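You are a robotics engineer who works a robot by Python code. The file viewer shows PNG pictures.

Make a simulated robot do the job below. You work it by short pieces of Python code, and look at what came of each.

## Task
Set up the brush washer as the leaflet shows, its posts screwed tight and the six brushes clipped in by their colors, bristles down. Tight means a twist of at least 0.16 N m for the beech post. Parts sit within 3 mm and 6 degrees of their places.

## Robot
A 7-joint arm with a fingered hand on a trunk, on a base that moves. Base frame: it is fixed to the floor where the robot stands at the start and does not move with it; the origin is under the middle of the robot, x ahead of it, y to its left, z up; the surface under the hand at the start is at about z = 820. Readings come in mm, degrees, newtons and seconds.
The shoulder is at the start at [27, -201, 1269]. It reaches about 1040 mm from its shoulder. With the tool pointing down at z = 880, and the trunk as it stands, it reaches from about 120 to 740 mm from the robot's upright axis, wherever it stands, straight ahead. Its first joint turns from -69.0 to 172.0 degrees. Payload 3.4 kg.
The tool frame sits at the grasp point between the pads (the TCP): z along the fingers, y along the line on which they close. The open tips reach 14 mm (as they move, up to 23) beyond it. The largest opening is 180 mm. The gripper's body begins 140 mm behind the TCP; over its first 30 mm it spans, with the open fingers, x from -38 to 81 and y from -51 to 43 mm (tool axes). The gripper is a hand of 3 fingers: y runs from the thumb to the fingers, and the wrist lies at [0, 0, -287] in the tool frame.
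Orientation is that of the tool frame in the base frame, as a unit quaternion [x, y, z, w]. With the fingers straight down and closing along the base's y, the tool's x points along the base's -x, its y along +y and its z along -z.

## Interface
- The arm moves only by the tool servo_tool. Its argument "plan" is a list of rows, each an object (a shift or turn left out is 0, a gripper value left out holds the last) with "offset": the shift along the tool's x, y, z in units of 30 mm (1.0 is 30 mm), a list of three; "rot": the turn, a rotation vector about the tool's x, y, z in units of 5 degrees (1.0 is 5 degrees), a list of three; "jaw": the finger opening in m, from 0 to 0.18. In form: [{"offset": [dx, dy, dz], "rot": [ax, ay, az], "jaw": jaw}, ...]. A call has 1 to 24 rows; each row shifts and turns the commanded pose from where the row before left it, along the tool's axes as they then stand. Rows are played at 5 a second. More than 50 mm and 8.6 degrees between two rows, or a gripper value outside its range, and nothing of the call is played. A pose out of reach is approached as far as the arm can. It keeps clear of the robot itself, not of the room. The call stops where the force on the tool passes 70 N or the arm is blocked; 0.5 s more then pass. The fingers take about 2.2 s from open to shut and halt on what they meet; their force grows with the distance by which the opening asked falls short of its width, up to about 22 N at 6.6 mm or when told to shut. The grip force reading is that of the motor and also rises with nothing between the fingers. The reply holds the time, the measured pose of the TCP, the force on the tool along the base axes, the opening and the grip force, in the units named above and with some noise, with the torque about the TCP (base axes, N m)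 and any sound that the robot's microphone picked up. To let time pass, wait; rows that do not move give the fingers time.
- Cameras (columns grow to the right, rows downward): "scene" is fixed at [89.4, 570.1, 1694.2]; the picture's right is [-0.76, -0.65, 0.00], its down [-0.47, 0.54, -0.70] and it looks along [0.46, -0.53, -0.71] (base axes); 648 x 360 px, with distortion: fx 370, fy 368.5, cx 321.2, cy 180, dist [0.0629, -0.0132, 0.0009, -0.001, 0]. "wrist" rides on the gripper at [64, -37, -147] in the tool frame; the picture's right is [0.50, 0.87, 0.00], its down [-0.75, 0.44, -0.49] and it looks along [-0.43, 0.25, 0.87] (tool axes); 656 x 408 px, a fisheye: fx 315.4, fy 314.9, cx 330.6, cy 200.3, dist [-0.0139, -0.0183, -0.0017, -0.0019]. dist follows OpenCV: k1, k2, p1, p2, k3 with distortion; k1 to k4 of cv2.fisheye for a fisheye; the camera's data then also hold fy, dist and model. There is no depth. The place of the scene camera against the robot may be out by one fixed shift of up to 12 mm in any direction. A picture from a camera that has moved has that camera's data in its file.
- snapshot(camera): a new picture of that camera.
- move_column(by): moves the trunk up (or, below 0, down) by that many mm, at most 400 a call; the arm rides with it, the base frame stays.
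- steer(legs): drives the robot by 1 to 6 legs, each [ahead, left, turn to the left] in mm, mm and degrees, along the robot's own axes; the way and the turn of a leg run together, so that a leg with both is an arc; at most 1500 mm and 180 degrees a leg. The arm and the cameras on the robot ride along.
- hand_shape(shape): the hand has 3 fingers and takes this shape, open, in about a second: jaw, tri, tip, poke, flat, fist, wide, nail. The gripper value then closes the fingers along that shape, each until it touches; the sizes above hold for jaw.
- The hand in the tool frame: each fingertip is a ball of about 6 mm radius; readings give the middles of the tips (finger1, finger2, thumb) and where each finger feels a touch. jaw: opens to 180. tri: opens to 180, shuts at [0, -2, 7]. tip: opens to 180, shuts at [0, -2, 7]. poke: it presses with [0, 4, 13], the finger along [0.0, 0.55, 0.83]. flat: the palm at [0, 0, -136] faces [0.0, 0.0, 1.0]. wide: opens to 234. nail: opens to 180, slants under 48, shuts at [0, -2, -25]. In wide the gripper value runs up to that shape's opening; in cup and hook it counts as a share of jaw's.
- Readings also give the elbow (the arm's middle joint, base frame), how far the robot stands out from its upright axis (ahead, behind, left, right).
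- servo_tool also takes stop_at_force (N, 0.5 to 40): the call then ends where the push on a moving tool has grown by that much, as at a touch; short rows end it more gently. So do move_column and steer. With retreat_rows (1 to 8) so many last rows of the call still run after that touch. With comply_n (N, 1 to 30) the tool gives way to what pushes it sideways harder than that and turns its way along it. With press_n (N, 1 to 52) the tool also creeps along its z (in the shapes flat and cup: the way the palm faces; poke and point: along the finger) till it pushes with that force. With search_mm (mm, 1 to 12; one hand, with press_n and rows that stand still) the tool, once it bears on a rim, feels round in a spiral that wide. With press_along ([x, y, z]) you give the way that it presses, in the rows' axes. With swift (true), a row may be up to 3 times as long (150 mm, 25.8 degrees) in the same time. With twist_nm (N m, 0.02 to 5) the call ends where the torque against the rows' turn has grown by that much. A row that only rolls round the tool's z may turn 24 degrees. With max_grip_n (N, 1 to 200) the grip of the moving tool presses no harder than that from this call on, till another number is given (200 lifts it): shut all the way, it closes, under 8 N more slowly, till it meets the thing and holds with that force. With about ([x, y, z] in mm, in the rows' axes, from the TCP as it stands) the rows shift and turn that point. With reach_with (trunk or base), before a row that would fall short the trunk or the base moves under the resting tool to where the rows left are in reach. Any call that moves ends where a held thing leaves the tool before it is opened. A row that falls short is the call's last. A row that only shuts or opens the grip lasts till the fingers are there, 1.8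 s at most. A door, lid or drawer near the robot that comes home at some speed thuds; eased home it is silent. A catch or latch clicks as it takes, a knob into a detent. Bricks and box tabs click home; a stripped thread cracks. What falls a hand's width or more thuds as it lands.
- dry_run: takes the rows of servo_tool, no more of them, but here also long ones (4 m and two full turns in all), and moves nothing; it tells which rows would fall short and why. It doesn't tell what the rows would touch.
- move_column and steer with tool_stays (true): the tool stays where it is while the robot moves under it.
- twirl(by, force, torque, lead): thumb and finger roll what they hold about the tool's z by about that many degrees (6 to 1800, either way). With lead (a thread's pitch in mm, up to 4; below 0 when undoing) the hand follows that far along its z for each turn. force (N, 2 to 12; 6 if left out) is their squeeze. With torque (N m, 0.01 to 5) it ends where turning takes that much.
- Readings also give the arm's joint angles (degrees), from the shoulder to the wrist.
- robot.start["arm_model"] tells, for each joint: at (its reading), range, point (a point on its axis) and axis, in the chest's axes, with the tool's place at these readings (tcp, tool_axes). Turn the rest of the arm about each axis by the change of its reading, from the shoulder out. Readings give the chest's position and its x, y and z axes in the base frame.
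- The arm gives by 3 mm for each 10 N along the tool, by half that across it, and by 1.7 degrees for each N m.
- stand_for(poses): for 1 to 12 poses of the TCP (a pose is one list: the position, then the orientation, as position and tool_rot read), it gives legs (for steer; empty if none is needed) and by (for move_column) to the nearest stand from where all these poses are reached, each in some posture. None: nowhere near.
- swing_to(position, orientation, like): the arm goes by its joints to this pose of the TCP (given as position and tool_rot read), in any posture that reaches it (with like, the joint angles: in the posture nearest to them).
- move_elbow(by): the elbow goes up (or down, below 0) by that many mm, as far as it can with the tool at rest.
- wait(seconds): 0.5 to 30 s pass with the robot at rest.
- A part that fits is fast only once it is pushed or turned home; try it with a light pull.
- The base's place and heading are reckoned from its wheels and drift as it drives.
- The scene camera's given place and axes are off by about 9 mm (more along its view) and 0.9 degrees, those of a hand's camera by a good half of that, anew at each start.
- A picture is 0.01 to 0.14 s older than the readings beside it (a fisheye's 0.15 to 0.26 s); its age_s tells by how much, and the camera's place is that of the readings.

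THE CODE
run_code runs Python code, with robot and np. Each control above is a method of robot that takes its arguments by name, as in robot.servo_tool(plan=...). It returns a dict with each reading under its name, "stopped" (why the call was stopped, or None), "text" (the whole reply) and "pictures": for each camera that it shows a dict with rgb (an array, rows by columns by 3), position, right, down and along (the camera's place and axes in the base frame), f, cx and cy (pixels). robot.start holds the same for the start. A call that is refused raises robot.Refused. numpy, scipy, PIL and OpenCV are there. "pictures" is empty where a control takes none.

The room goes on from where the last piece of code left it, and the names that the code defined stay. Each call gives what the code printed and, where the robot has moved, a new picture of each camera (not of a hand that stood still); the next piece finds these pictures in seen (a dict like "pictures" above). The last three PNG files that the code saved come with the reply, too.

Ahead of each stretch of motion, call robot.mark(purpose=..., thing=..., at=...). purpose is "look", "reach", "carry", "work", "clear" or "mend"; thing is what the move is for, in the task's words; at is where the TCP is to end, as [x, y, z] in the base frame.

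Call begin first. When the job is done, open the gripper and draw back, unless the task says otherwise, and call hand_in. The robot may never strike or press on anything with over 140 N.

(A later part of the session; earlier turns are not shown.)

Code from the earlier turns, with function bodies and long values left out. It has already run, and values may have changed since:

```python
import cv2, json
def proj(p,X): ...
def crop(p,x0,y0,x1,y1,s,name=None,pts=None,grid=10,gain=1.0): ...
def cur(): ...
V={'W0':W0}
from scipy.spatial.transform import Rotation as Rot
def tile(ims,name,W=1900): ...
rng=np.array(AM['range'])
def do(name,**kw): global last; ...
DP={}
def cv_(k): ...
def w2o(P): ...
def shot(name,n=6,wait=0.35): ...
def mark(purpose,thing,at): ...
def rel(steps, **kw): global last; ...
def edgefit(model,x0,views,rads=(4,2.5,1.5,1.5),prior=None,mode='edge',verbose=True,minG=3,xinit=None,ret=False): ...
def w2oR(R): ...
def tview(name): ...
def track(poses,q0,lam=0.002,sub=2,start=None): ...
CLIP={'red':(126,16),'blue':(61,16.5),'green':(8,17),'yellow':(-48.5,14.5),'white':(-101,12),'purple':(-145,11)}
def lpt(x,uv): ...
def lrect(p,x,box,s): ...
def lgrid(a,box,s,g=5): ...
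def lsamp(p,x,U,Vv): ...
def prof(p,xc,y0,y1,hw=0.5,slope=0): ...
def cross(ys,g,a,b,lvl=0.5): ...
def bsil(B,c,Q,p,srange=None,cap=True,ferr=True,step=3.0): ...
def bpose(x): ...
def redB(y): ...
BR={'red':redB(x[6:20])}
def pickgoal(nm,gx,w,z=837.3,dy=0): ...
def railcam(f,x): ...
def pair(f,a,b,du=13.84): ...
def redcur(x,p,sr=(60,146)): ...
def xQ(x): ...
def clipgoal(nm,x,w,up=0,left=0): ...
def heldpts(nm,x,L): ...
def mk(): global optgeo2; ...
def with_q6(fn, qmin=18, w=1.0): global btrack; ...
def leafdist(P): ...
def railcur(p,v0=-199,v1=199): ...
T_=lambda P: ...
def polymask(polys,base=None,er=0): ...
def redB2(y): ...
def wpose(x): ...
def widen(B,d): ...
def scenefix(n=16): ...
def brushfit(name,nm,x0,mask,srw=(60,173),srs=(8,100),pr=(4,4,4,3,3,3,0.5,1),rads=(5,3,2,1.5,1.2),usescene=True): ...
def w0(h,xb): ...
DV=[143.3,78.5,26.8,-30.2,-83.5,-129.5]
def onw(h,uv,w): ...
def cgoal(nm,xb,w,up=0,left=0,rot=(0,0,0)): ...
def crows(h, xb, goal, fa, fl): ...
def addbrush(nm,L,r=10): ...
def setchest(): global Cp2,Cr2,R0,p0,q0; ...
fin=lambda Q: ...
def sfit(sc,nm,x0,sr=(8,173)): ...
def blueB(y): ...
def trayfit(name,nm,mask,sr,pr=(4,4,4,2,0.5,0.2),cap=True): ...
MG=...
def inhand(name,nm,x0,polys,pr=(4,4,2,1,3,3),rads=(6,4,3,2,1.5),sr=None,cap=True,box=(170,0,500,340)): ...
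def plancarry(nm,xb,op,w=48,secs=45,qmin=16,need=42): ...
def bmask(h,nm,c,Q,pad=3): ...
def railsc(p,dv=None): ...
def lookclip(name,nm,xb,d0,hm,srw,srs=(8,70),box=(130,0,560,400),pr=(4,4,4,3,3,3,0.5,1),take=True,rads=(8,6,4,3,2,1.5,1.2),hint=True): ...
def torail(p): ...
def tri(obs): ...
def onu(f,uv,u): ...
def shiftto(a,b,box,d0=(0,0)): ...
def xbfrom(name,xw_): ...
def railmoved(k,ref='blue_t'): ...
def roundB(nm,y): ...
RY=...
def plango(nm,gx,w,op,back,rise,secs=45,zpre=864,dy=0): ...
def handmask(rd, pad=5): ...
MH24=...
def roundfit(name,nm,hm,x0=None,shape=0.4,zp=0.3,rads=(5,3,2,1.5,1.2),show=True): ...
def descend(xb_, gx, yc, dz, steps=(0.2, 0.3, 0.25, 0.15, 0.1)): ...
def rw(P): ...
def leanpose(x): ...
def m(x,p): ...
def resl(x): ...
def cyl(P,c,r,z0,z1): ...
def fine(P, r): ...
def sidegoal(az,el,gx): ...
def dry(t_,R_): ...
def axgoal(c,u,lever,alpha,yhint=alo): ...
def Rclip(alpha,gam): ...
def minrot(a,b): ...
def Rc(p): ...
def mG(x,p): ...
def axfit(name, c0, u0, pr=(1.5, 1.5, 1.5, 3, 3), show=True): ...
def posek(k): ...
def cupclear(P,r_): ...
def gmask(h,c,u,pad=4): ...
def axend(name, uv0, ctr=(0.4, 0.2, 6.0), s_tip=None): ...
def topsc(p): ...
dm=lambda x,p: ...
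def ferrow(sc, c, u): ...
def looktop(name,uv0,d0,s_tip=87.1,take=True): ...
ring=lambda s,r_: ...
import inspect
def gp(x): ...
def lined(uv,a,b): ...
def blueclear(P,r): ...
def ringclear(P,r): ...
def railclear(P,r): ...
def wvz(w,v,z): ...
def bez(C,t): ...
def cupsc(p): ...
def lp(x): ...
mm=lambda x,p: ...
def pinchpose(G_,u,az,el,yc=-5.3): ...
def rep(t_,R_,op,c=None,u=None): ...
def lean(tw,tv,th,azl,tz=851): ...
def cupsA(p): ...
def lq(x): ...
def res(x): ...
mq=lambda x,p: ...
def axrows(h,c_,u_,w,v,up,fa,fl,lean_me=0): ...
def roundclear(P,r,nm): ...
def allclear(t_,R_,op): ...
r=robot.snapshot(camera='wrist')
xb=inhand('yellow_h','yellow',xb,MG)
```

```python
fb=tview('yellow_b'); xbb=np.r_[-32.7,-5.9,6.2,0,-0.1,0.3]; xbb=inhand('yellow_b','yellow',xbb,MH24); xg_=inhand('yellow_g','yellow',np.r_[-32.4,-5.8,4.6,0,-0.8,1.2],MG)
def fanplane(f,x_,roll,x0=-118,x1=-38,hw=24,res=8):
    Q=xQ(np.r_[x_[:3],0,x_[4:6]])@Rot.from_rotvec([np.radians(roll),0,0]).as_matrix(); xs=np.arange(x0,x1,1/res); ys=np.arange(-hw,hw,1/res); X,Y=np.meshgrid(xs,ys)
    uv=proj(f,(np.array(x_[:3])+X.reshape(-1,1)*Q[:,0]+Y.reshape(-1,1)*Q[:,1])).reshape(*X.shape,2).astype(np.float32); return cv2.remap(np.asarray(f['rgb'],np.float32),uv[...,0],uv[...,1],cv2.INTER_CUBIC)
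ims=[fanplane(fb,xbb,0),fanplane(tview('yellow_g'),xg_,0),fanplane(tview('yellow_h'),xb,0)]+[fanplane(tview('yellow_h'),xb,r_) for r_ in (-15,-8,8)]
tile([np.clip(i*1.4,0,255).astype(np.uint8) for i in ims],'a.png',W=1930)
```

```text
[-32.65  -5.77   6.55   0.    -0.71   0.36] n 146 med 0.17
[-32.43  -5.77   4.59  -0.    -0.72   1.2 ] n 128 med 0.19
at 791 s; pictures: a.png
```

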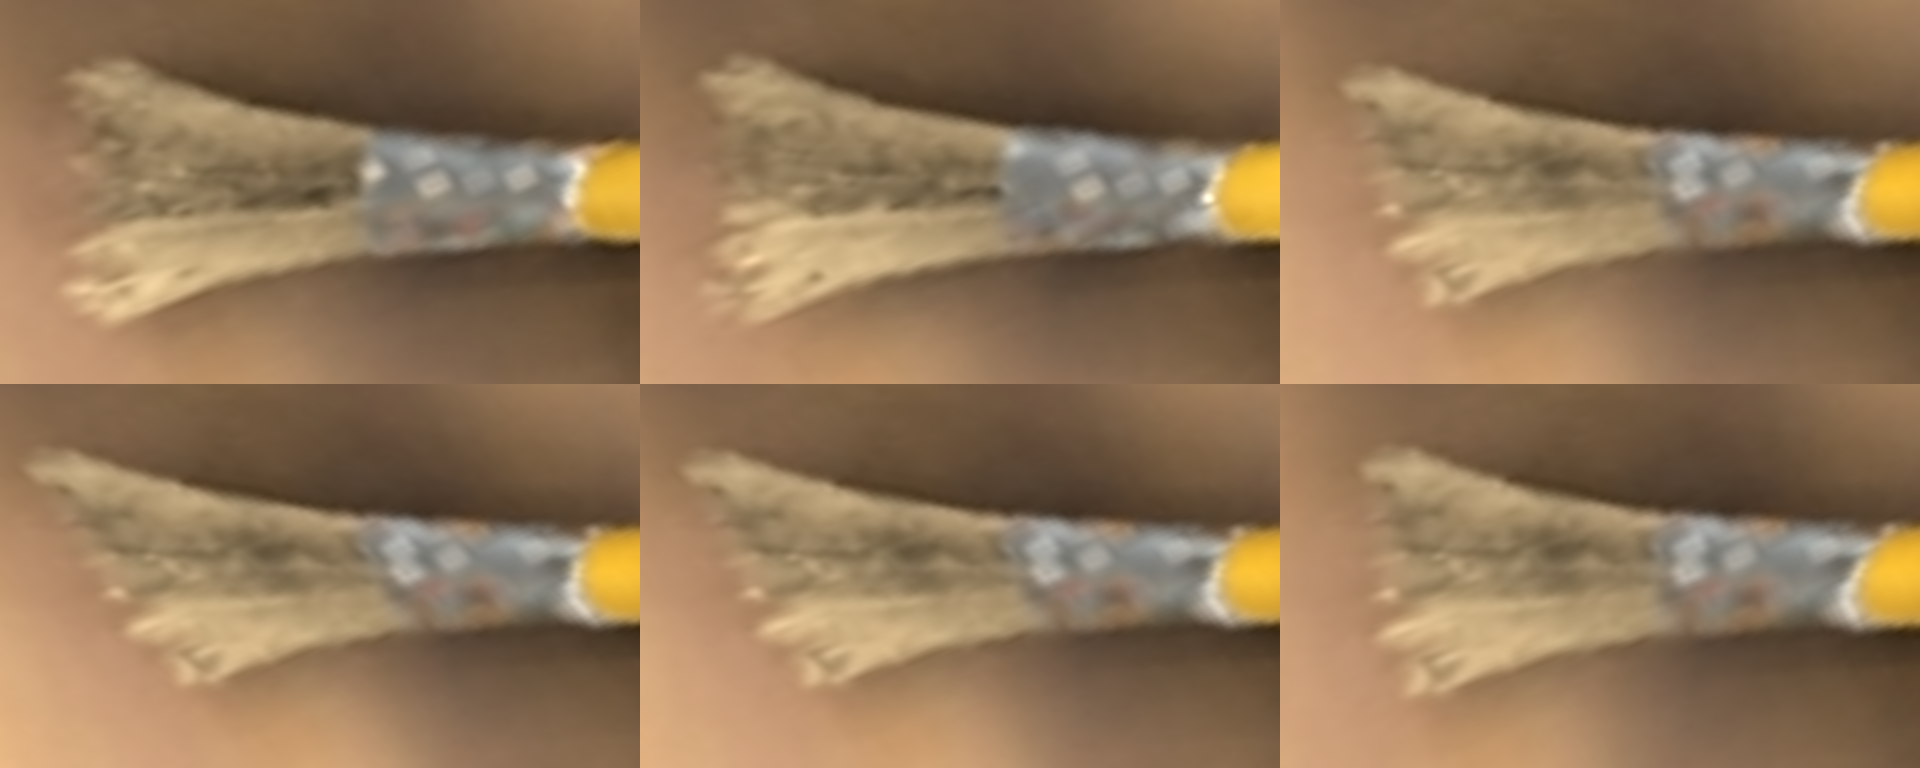

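```python
mark('carry','yellow brush',cur()[0]+[0,0,6]); rel([(0,0,2),(0,0,2.5),(0,0,1.5),(0,0,0)]); shot('yellow_i',8)
xi=inhand('yellow_i','yellow',xb,MG)
do('servo_tool',plan=[{},{},{},{}],max_grip_n=6.5); shot('yellow_j',8); xj=inhand('yellow_j','yellow',xi,MG)
ims=[fanplane(fb,xbb,0),fanplane(tview('yellow_h'),xb,17),fanplane(tview('yellow_i'),xi,17),fanplane(tview('yellow_i'),xi,0),fanplane(tview('yellow_j'),xj,0),fanplane(tview('yellow_j'),xj,17)]
tile([np.clip(i*1.4,0,255).astype(np.uint8) for i in ims],'a.png',W=1930)
```

```text
t 791.8 stopped: None | pos [636.9, 152.3, 844.1] z [-0.001  0.004 -1.   ] y [ 0.998 -0.068 -0.002] F [0.3, -0.1, -0.3] T [0.01, 0.01, 0.02] open 15.3 gf 15.2
   q [61.7, 16.1, -64.1, 76.8, -121.6, 98.1, -128.6] tips [[3.8, 6.0, 4.9], [-4.2, 6.2, 5.1], [0.1, -11.3, 5.2]]
    {'touch': [None, None, [0.1, -8.9, 6.4]], "joints allow a turn about the tool's z of": [310.0, -40.0]}
[-32.53  -4.13   6.77   0.     1.17   0.32] n 129 med 0.18
t 793.0 stopped: None | pos [636.7, 150.6, 844.6] z [-0.001  0.004 -1.   ] y [ 0.998 -0.068 -0.002] F [0.0, -0.4, 0.5] T [0.0, 0.0, 0.0] open 12.9 gf 7.0
   q [61.8, 16.1, -64.1, 76.8, -121.6, 98.2, -128.6] tips [[4.5, 5.1, 4.5], [-4.2, 6.2, 5.1], [0.2, -12.2, 5.8]]
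    {'mean force': [-0.1, 0.07, 0.0], 'touch': [None, None, [0.4, -8.2, 7.6]], "joints allow a turn about the tool's z of": [310.0, -40.0]}
[-32.31  -4.56   7.52  -0.     3.57   0.15] n 122 med 0.13
at 793 s; pictures: scene, wrist, a.png
```

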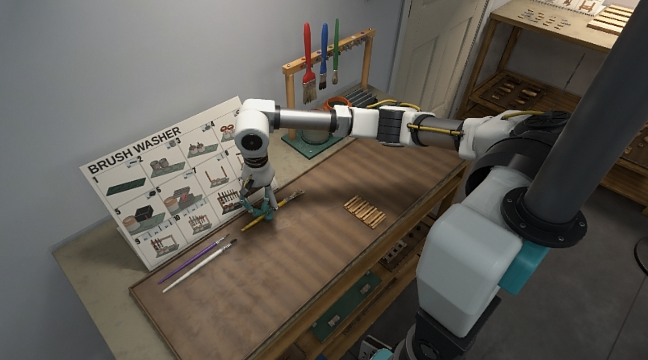

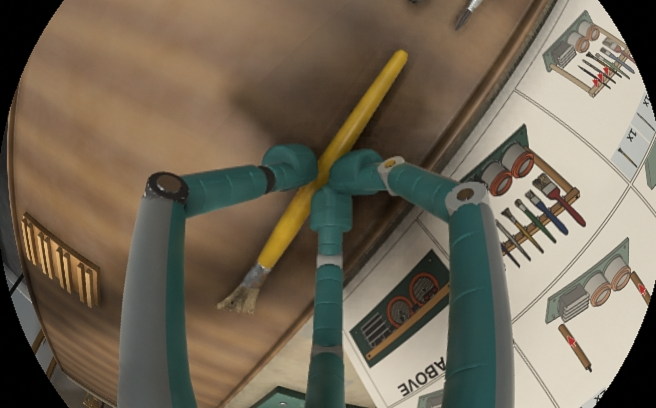

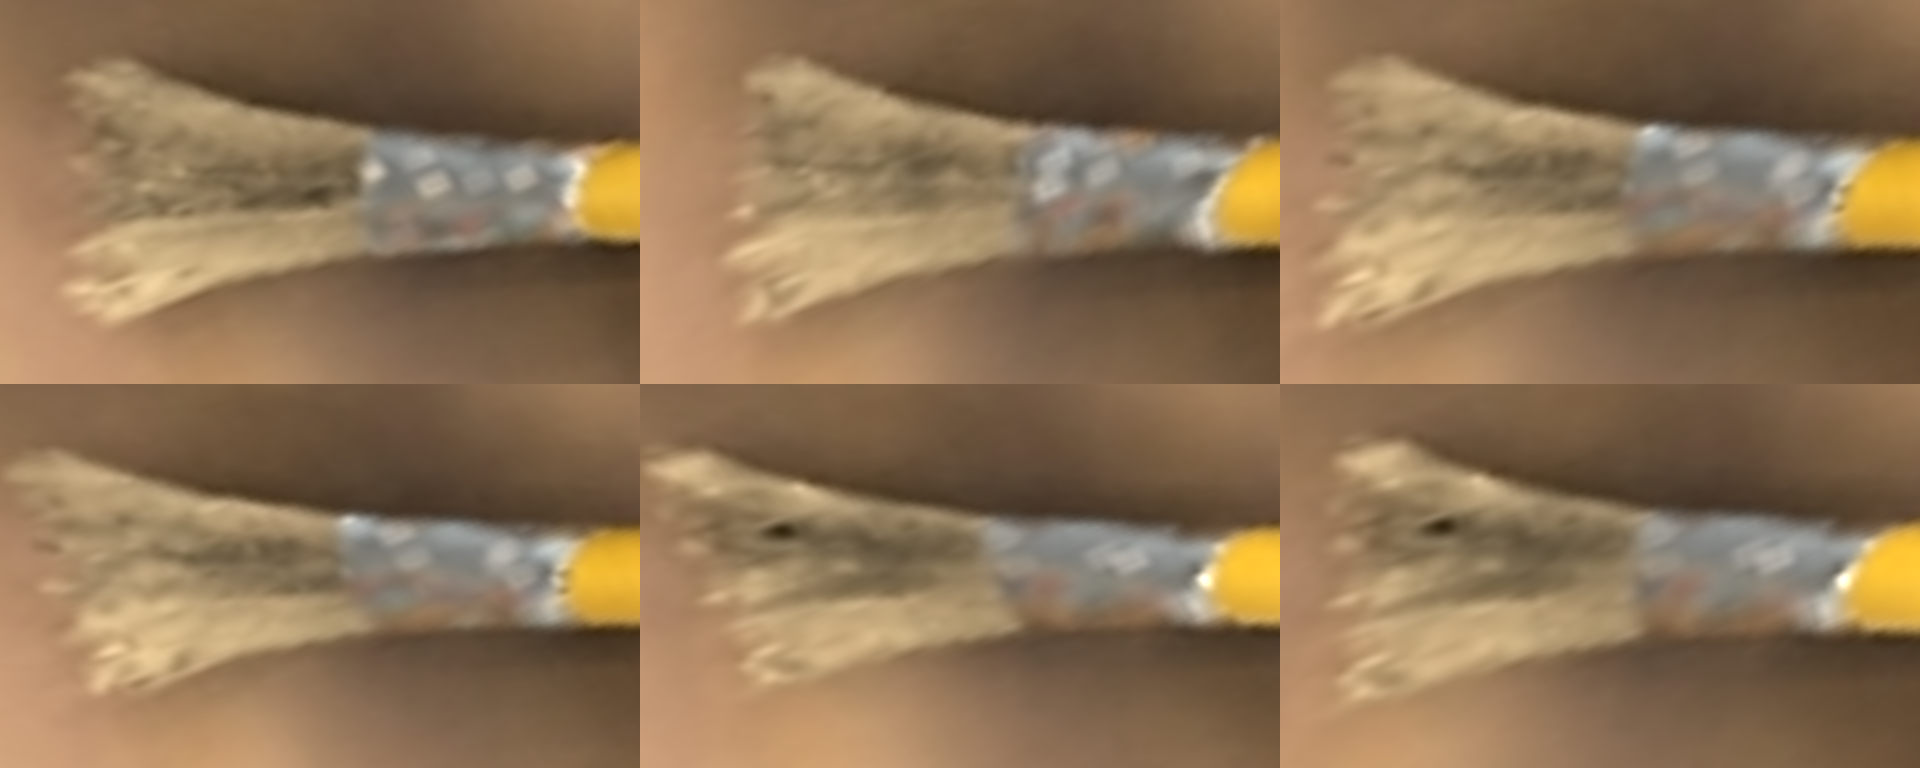

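```python
def hist(nm,ks_,x0,sr=None,cap=True):
    x_=np.array(x0,float)
    for k in ks_:
        f=tview(k); f['mask']=polymask(MG); sr_=sr or (8,BR[nm].get('smax',146))
        x_=edgefit(lambda x,p:bsil(BR[nm],np.array(x[:3]),xQ(x),p,srange=sr_,step=2,cap=cap),x_,[f],rads=(10,7,4,3,2,1.5),prior=[4,4,2,1,4,4],verbose=False)
        rd=V[k]['rd']; o=''
        if k in DP:
            hh_=cv_(k); o='world up/v/w/roll/me/right %s'%w0(hh_,x_).round(1)
        print(k,x_.round(1),rd.get('mean force',rd['force']),rd['gripper_force'],rd.get('heard',''),o)
hist('green',['green_g','green_i','green_j','green_k','green_l'],[-31,-5,6,0,0,0])
hist('red',['red_v','red_w','red_x','red_y','red_z','red_A','red_B','red_C','red_D'],[-42,-5,6,0,0,0],sr=(30,146),cap=False)
hist('blue',['blue_g','blue_i','blue_j','blue_k','blue_l'],[-30,-5,6,0,0,0])
hist('blue',['blue_n','blue_o','blue_p','blue_q','blue_r','blue_s'],[-33,-5,6,0,0,0])
```

```text
green_g [-32.2  -5.6   4.3  -0.    0.8   0.6] [0.21, -0.29, -0.09] 6.4  
green_i [-31.5  -6.5   6.9   0.   -0.5   1.8] [-0.2, -0.5, -0.3] 6.7  world up/v/w/roll/me/right [-1.5  4.9 49.6 -0.5 -1.6  1. ]
green_j [-30.9  -6.1   5.2   0.   -5.4   1.5] [-0.4, -0.29, -0.95] 6.3  world up/v/w/roll/me/right [ 1.9  8.  23.9 -0.1 -2.4 -0.3]
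green_k [-30.   -6.6   3.8   0.   -8.6   2.6] [-0.85, 0.34, 0.13] 7.0  world up/v/w/roll/me/right [ 0.7  7.5 24.1 -0.1 -2.9  1. ]
green_l [-29.7  -6.3   2.1   0.  -10.7   4. ] [-3.53, -2.36, 1.29] 17.1 snap world up/v/w/roll/me/right [ 1.8  7.7 25.  -0.1 -4.   2.4]
red_v [-39.2  -5.9   3.5  -0.1   1.5   0.2] [0.13, -0.01, 0.08] 7.9  world up/v/w/roll/me/right [ -8.9 125.1  23.9   0.3   1.2  -0.1]
red_w [-38.2  -6.4   3.3  -1.1   0.9  -1.1] [0.2, -0.2, -1.9] 7.3  world up/v/w/roll/me/right [ -2.8 125.   26.   -0.7   1.3  -1.4]
red_x [-38.   -5.    2.8  -2.4   1.1  -1.7] [-0.12, -0.14, -0.59] 7.4  world up/v/w/roll/me/right [  3.2 125.4  29.9  -2.1   2.7  -1.5]
red_y [-38.8  -5.4   2.3  -3.   -0.6  -0.7] [-0.04, 0.03, -0.26] 8.0  world up/v/w/roll/me/right [  4.9 125.1  23.9   1.1  -0.1   0.2]
red_z [-38.8  -4.9   0.4  -3.1  -3.7  -1.5] [-0.48, 0.1, 0.2] 7.3  world up/v/w/roll/me/right [  2.5 125.2  23.9   1.   -3.2  -0.6]
red_A [-38.4  -4.6  -1.   -3.6  -5.3  -1.9] [-0.81, -0.49, -0.23] 7.9  world up/v/w/roll/me/right [  4.4 125.3  24.1   0.2   0.   -0.7]
red_B [-38.4  -4.9  -3.   -3.6  -8.7  -1.6] [-0.6, -0.07, -0.45] 8.0  world up/v/w/roll/me/right [  3.7 125.3  23.7   0.4  -0.9  -0.3]
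red_C [-38.   -4.9  -3.4  -3.9  -8.2  -1.1] [-0.49, -0.1, -0.32] 17.7  world up/v/w/roll/me/right [  3.6 125.2  24.    0.1  -0.4   0.2]
red_D [-37.6  -4.8  -6.4  -4.6 -12.6  -1.5] [-0.41, -0.3, 0.24] 17.9 snap world up/v/w/roll/me/right [  1.9 125.   23.9  -0.5  -2.2  -0.1]
blue_g [-25.   -4.6   5.3  -0.9  -0.   -0.8] [0.35, 0.3, -0.35] 6.8  
blue_i [-24.5  -5.6   7.4  -1.2   0.1  -1.2] [-0.3, -0.2, -0.2] 6.2  world up/v/w/roll/me/right [-2.1 57.5 47.2 -0.3  0.1 -0.5]
blue_j [-24.2  -5.7   7.1  -1.5  -0.6  -1.4] [-1.3, -0.3, 0.3] 6.3  world up/v/w/roll/me/right [ 2.2 61.6 33.1  0.3  1.3 -0.1]
blue_k [-24.   -6.4   6.2  -1.7  -1.5  -1.7] [-3.0, 2.1, -0.1] 6.7  world up/v/w/roll/me/right [ 2.5 61.4 33.1  0.6  0.4 -0.4]
blue_l [-24.4  -6.2   4.5  -2.1  -5.   -0.4] [-1.9, 0.6, -1.5] 6.7 snap world up/v/w/roll/me/right [ 3.7 59.4 24.1  1.4 -2.3  1.1]
blue_n [-33.5  -4.9   6.6  -0.   -1.2  -2.9] [-0.04, -1.2, 0.16] 6.1 pop world up/v/w/roll/me/right [ 0.9 59.7 23.3  0.6 -2.7 -1.7]
blue_o [-32.9  -4.7   2.3  -0.3  -6.5  -3.5] [-2.05, -0.77, 0.0] 6.4  world up/v/w/roll/me/right [-0.1 59.8 23.6  0.5 -3.3 -0.8]
blue_p [-32.1  -4.4  -0.9  -0.2 -11.2  -3.7] [-1.95, -1.08, 1.23] 6.4  world up/v/w/roll/me/right [-0.4 59.9 23.9  0.4 -2.8 -0.7]
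blue_q [-33.3  -5.5   2.5  -0.3  -5.6  -2. ] [-0.61, -0.13, 0.15] 6.2  world up/v/w/roll/me/right [-1.5 61.2 32.7  0.2  2.9  1. ]
blue_r [-33.   -6.3   0.5  -0.4  -8.8  -1. ] [-1.09, 0.07, 0.01] 6.7  world up/v/w/roll/me/right [ 0.9 59.8 23.6  0.3 -0.3  1.3]
blue_s [-32.7  -6.1  -0.2  -0.5  -9.1  -1.5] [-4.0, 0.58, 0.84] 6.7 snap world up/v/w/roll/me/right [ 2.9 59.8 24.6  0.2 -0.4  0.8]
at 793 s; pictures: none, as the robot has not moved
```

```python
setchest()
for roll in (0,10,18):
  for pit in (0,-6):
    xq=np.r_[-32.5,-4.3,6.5,roll,pit,0.3]; tg,Rg=cgoal('yellow',xq,22.5)
    qs,e=track([(w2o(tg),w2oR(Rg))],V['green_l']['rd']['joint angles'],start=V['green_l']['tool'],sub=8)
    print(roll,pit,[allclear(tg,Rg,op) for op in (10,26)],qs[-1].round(0),round(e,4))
print(V['green_l']['rd']['joint angles'],rng)
```

```text
0 0 [{'blue': np.float64(60.6), 'rail': np.float64(-6.7), 'green': np.float64(17.6)}, {'blue': np.float64(55.6), 'rail': np.float64(-6.8), 'green': np.float64(10.0)}] [   8.   57.    4.   90. -116.   10.  -97.] 0.0013
0 -6 [{'blue': np.float64(62.5), 'rail': np.float64(-7.0), 'green': np.float64(18.7)}, {'blue': np.float64(57.2), 'rail': np.float64(-6.8), 'green': np.float64(11.4)}] [   7.   60.   -1.   88. -118.   -2.  -92.] 0.0014
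10 0 [{'blue': np.float64(49.6), 'rail': np.float64(-6.8), 'green': np.float64(14.2)}, {'blue': np.float64(45.6), 'rail': np.float64(-7.3), 'green': np.float64(6.8)}] [  13.   32.   21.   98. -144.   30.  -97.] 0.0014
10 -6 [{'blue': np.float64(51.5), 'rail': np.float64(-7.6), 'green': np.float64(15.3)}, {'blue': np.float64(47.3), 'rail': np.float64(-7.4), 'green': np.float64(7.4)}] [  11.   32.   20.   96. -140.   19. -101.] 0.0015
18 0 [{'blue': np.float64(37.7), 'rail': np.float64(-6.5), 'green': np.float64(8.7)}, {'blue': np.float64(35.2), 'rail': np.float64(-8.5), 'green': np.float64(2.6)}] [  17.   19.   27.  103. -160.   36.  -98.] 0.0
18 -6 [{'blue': np.float64(40.1), 'rail': np.float64(-7.2), 'green': np.float64(10.4)}, {'blue': np.float64(37.7), 'rail': np.float64(-8.6), 'green': np.float64(4.7)}] [  15.   17.   27.  101. -156.   26. -102.] 0.0
[9.0, 42.7, 9.5, 96.6, -129.1, 12.4, -99.8] [[ -66.  170.]
 [ -23.  147.]
 [-147.  147.]
 [   2.  144.]
 [-164.  164.]
 [-115.  115.]
 [-172.  172.]]
at 793 s; pictures: none, as the robot has not moved
```

```python
mark('mend','yellow brush',cur()[0]+cur()[1]@[-3.4,0,3])
do('servo_tool',plan=[{'offset':[0,0,1.5/30]},{'offset':[0,0,1.2/30]},{'jaw':0.017},{'jaw':0.025},{'offset':[-1.7/30,0,0],'rot':[0.5,0,0]},{'offset':[-1.7/30,0,0],'rot':[0.5,0,0]},{},{}],about=[0,-4,6.5]); shot('yellow_k',10,wait=0.5)
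h,x,xb,pts=roundfit('yellow_k','yellow',MH24,shape=0.03,zp=0.6); xk=inhand('yellow_k','yellow',np.r_[xb[:3],0,xb[4:]],MH24)
ims=[fanplane(fb,xbb,0)]+[fanplane(tview('yellow_k'),xk,r_) for r_ in (-5,3)]
tile([np.clip(i*1.4,0,255).astype(np.uint8) for i in ims]+[crop(h,200,20,460,340,3,pts=pts,grid=20,gain=1.2)],'a.png',W=1930)
```

```text
t 795.4 stopped: None | pos [639.4, 148.1, 842.7] z [-0.09   0.012 -0.996] y [ 0.993 -0.07  -0.091] F [0.8, 0.8, -0.1] T [0.03, 0.02, 0.04] open 23.7 gf 0.0
   q [62.6, 14.4, -63.5, 70.5, -118.6, 99.8, -132.2] tips [[15.8, 9.1, 7.1], [-15.4, 9.2, 7.0], [-0.8, -19.4, 8.0]]
    {'mean force': [-0.19, 0.1, -0.34], "joints allow a turn about the tool's z of": [310.0, -40.0]}
[631.42 116.15 833.97 265.14   0.04   0.     3.1    4.28   5.33   6.1
   6.34   5.89 153.88] n 146 med 0.13
yellow in tool [-29.2  -6.5  11.   -5.1  -0.2   0.8]
[-29.18  -6.34  11.1    0.    -0.33   0.85] n 148 med 0.13
at 795 s; pictures: scene, wrist, a.png
```

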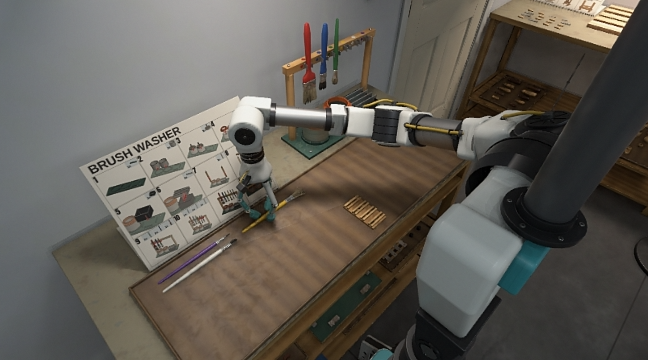

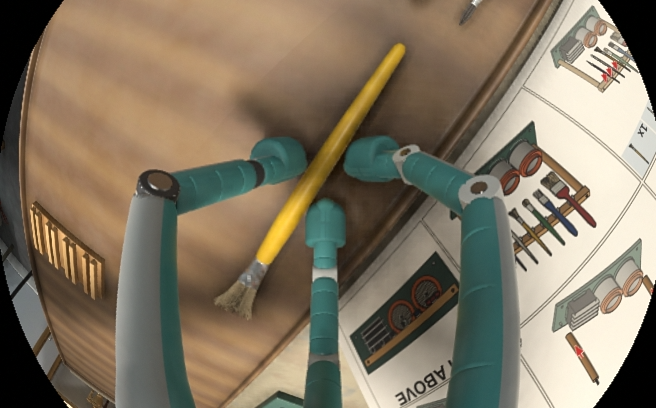

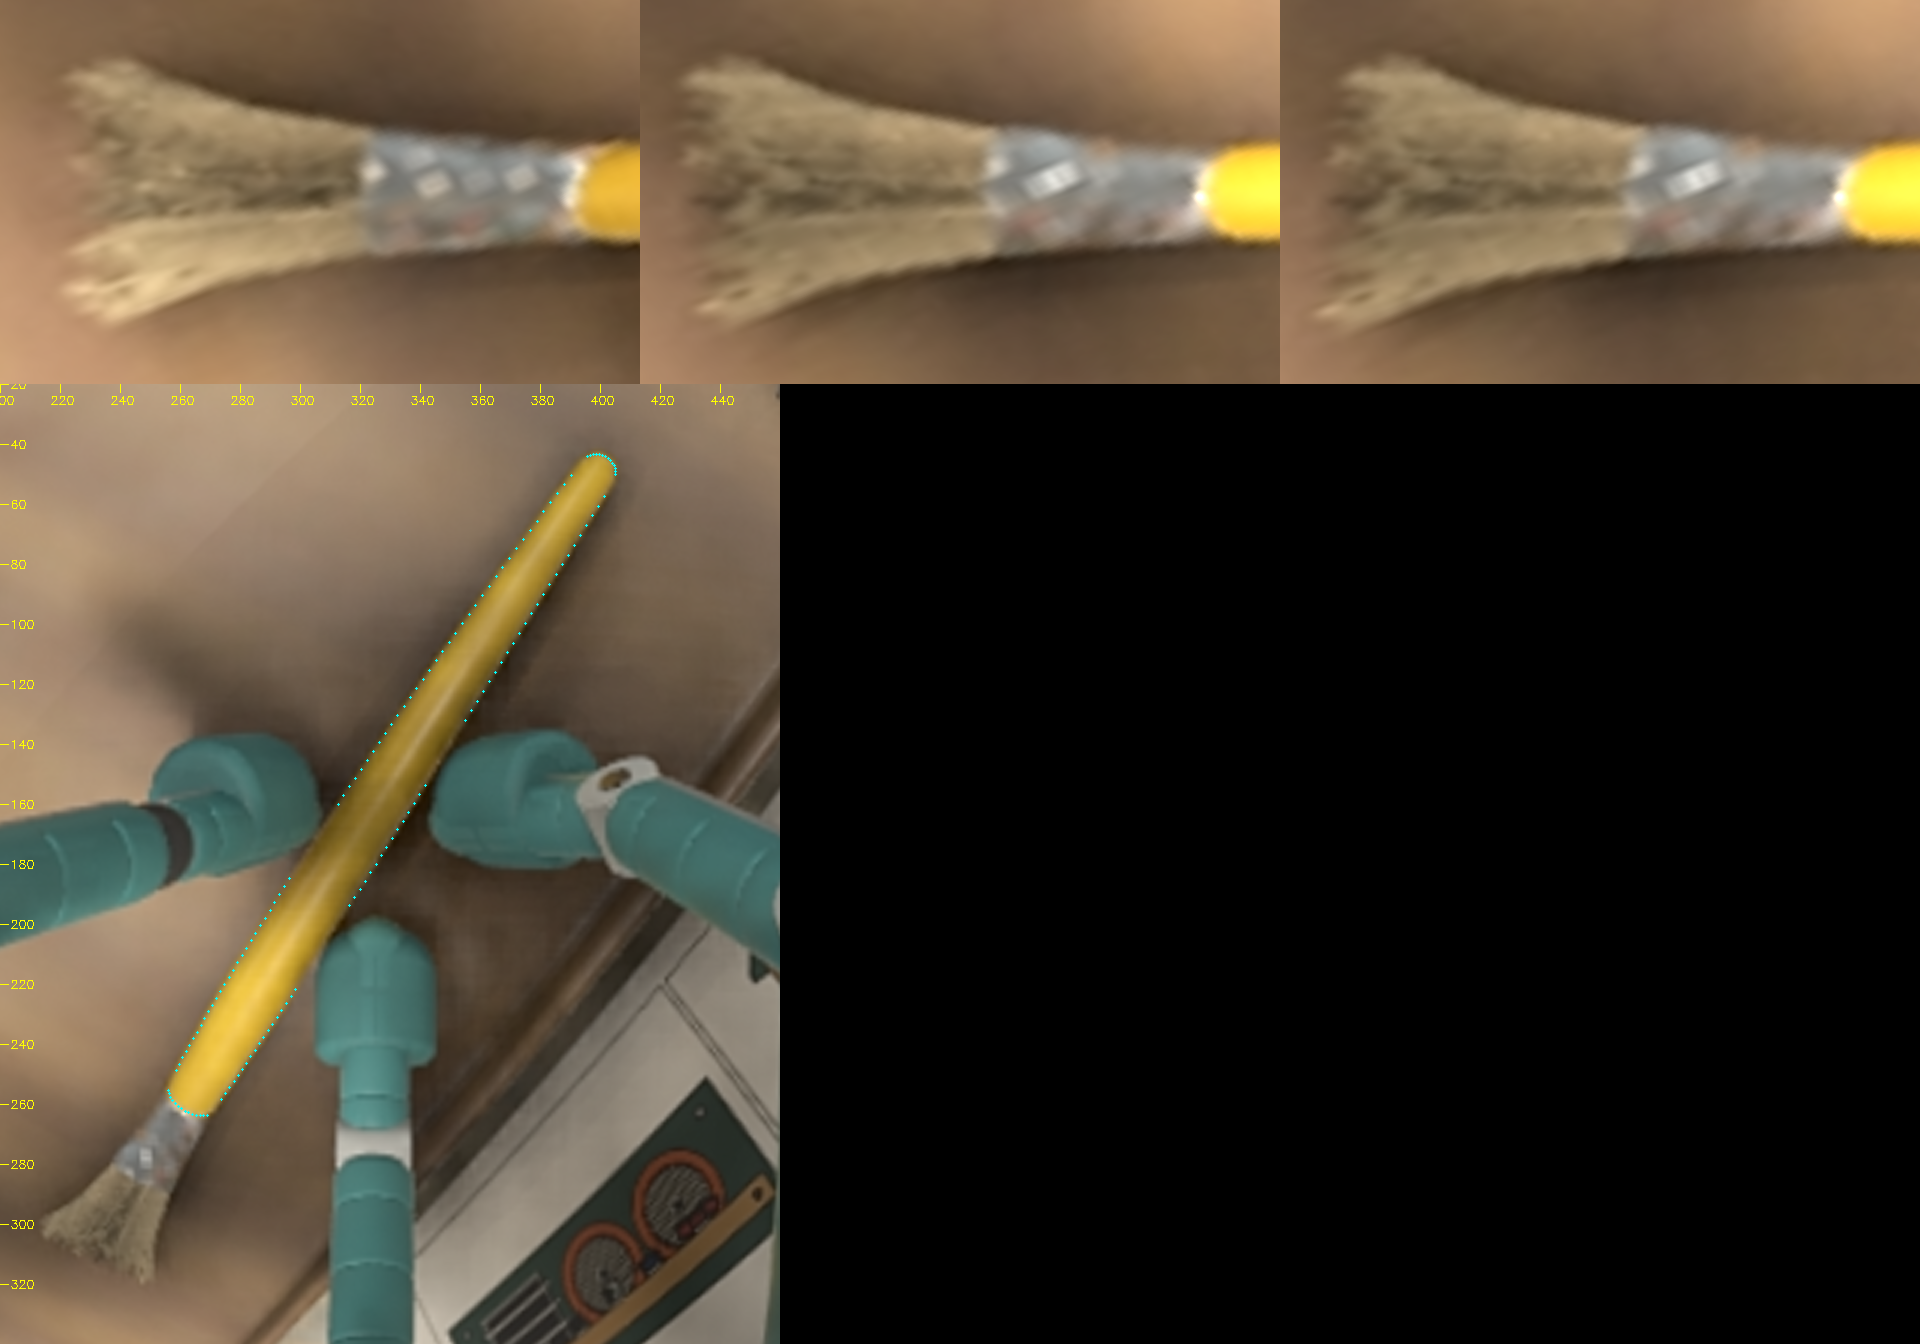

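```python
yv=cur()[1][:,1].copy(); yv[2]=0
mark('reach','yellow brush',cur()[0]-[0,0,5]); rel([tuple(-yv*0.6+[0,0,-1.6]),tuple(-yv*0.6+[0,0,-1.6]),(0,0,-1),(0,0,-0.8),(0,0,-0.6),(0,0,-0.5)],stop_at_force=1.5)
shot('yellow_l',8,wait=0.4); xk=inhand('yellow_l','yellow',xk-[0,0,5,0,0,0],MH24)
```

```text
t 796.8 stopped: stopped in row 5: the force on the tool changed by as much as was asked; the commanded pose now lies on the row's line, as far along as the tool got | pos [636.2, 147.6, 839.7] z [-0.09   0.012 -0.996] y [ 0.993 -0.07  -0.091] F [-0.7, 0.3, 0.4] T [0.02, 0.0, -0.01] open 25.4 gf 0.1
   q [62.3, 14.5, -63.7, 70.7, -118.7, 99.5, -132.1] tips [[17.0, 9.8, 7.0], [-15.4, 9.2, 7.0], [-0.8, -19.4, 8.0]]
    {'touch': [None, [-14.5, 11.7, 13.9], None], "joints allow a turn about the tool's z of": [310.0, -40.0], 'stopped in row 5': "the force on the tool changed by as much as was asked; the commanded pose now lies on the row's line, as far along as the tool got"}
[-29.27  -5.06   7.44   0.    -0.25   0.77] n 148 med 0.17
at 797 s; pictures: scene, wrist, a.png
```

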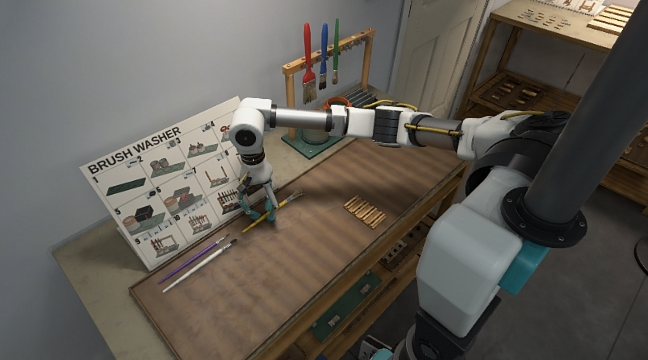

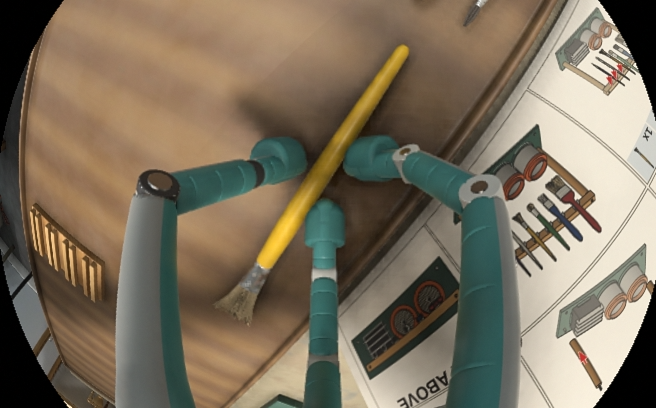

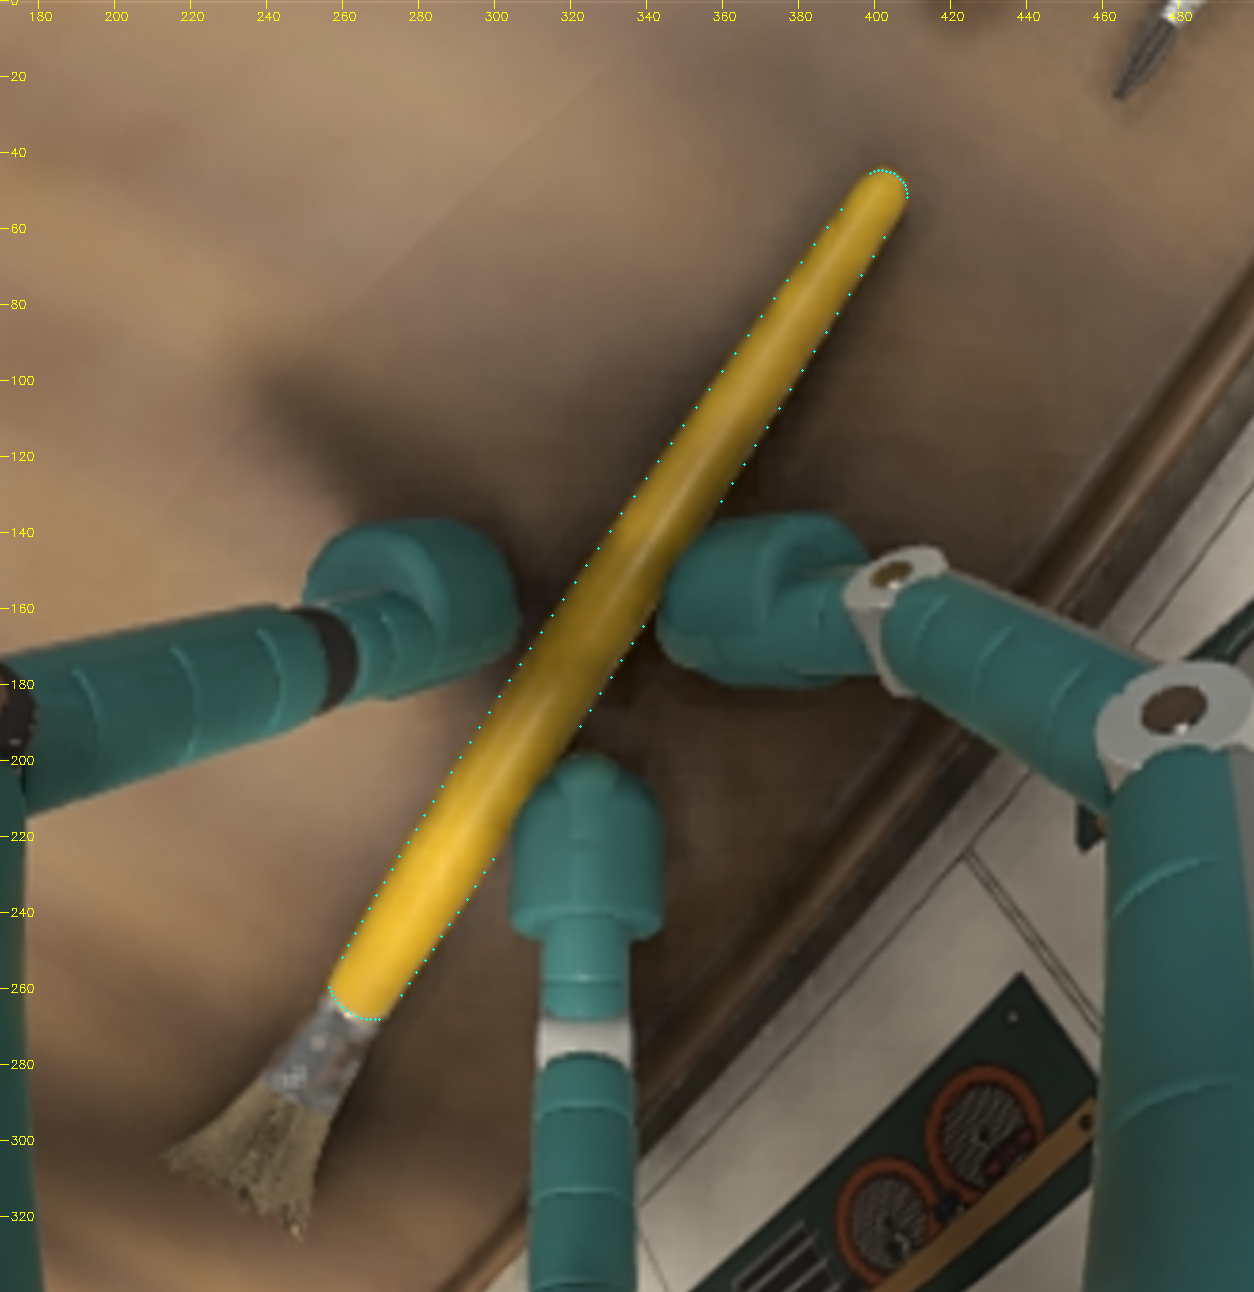

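```python
mark('reach','yellow brush',cur()[0]-[0,0,3]); rel([(0,0,0,20),(0,0,-0.4,15.5),(0,0,-1.0,10.5),(0,0,-1.0),(0,0,-0.6),(0,0,0),(0,0,0)])
shot('yellow_m',10,wait=0.4); xk=inhand('yellow_m','yellow',xk-[0,0,2.5,0,0,0],MG)
ims=[fanplane(fb,xbb,0)]+[fanplane(tview('yellow_m'),xk,r_) for r_ in (-8,0)]
tile([np.clip(i*1.4,0,255).astype(np.uint8) for i in ims]+[crop(V['yellow_m'],200,20,460,340,3,grid=20,gain=1.2)],'a.png',W=1930)
```

```text
t 798.6 stopped: None | pos [636.7, 148.1, 840.1] z [-0.09   0.012 -0.996] y [ 0.993 -0.07  -0.091] F [-1.1, 0.0, 7.9] T [-0.01, 0.04, 0.0] open 16.0 gf 5.2
   q [62.4, 14.4, -63.7, 70.3, -118.6, 99.4, -132.3] tips [[6.3, 5.9, 5.2], [-6.7, 6.1, 4.7], [-0.1, -11.9, 5.8]]
    {'mean force': [-0.61, -0.54, 7.2], 'touch': [[6.6, 2.0, 10.1], [-6.6, 1.9, 8.9], [-0.8, -8.9, 9.3]], "joints allow a turn about the tool's z of": [310.0, -40.0]}
[-29.49  -5.43   7.1    0.    -0.75   1.1 ] n 131 med 0.18
at 799 s; pictures: scene, wrist, a.png
```

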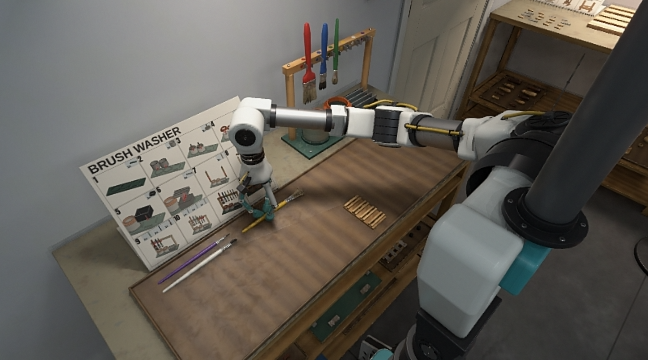

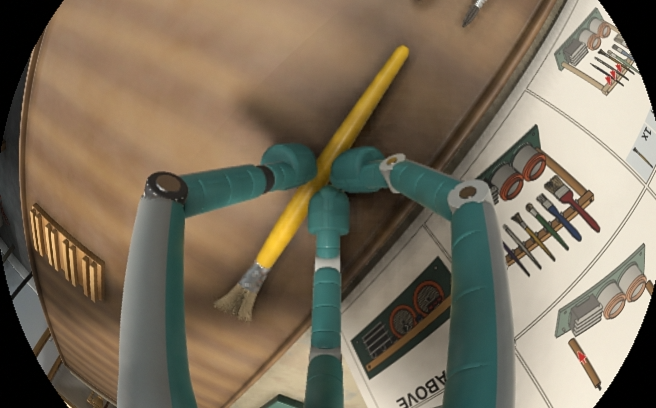

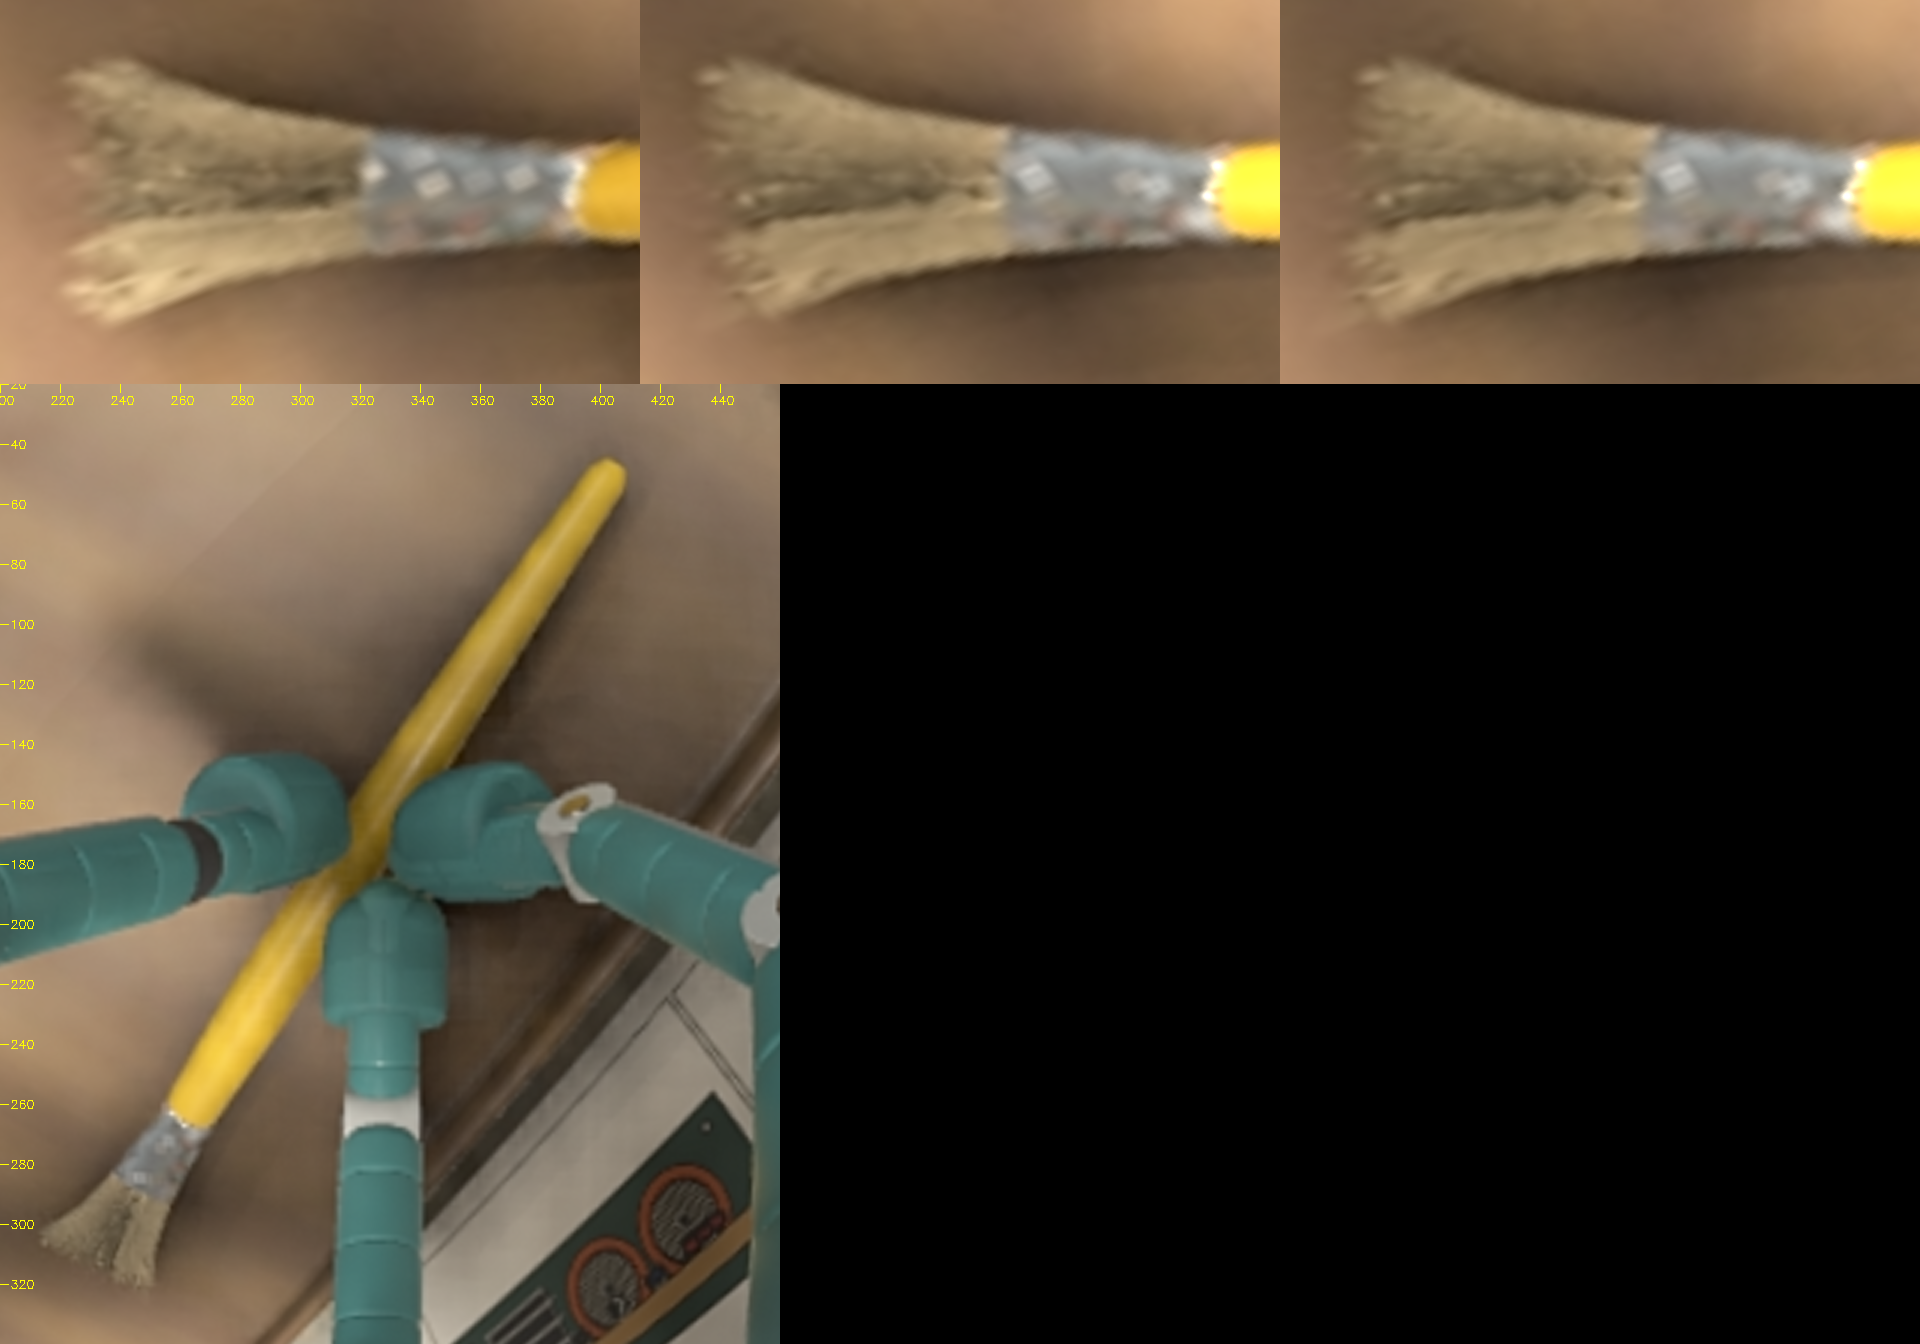

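```python
mark('mend','yellow brush',cur()[0]-[0,0,2])
do('servo_tool',plan=[{'jaw':0.021,'rot':[-0.3,0,0]},{'rot':[-0.4,0,0]},{'rot':[-0.3,0,0]},{},{'jaw':0.0155},{'jaw':0.0105},{},{}],about=[0,-4,7])
shot('yellow_n',10,wait=0.4); xk=inhand('yellow_n','yellow',xk-[0,0,2.5,0,0,0],MG)
ims=[fanplane(fb,xbb,0)]+[fanplane(tview('yellow_n'),xk,r_) for r_ in (0,8)]
tile([np.clip(i*1.4,0,255).astype(np.uint8) for i in ims]+[crop(V['yellow_n'],200,20,460,340,3,grid=20,gain=1.2)],'a.png',W=1930)
```

```text
t 801.7 stopped: None | pos [634.7, 147.0, 839.6] z [-0.006  0.    -1.   ] y [ 0.998 -0.069 -0.006] F [-0.3, 0.4, 3.5] T [0.0, 0.07, 0.01] open 15.5 gf 6.6
   q [61.7, 16.4, -64.9, 76.7, -121.4, 97.6, -128.7] tips [[6.2, 4.9, 4.9], [-6.6, 6.2, 5.0], [-0.2, -14.7, 7.7]]
    {'mean force': [-0.39, 0.01, 1.55], 'touch': [[6.4, 1.0, 5.6], [-5.6, 0.1, 5.2], [0.6, -11.0, 8.9]], "joints allow a turn about the tool's z of": [320.0, -40.0]}
[-29.62  -5.42   4.54   0.    -0.43   0.14] n 129 med 0.13
at 802 s; pictures: scene, wrist, a.png
```

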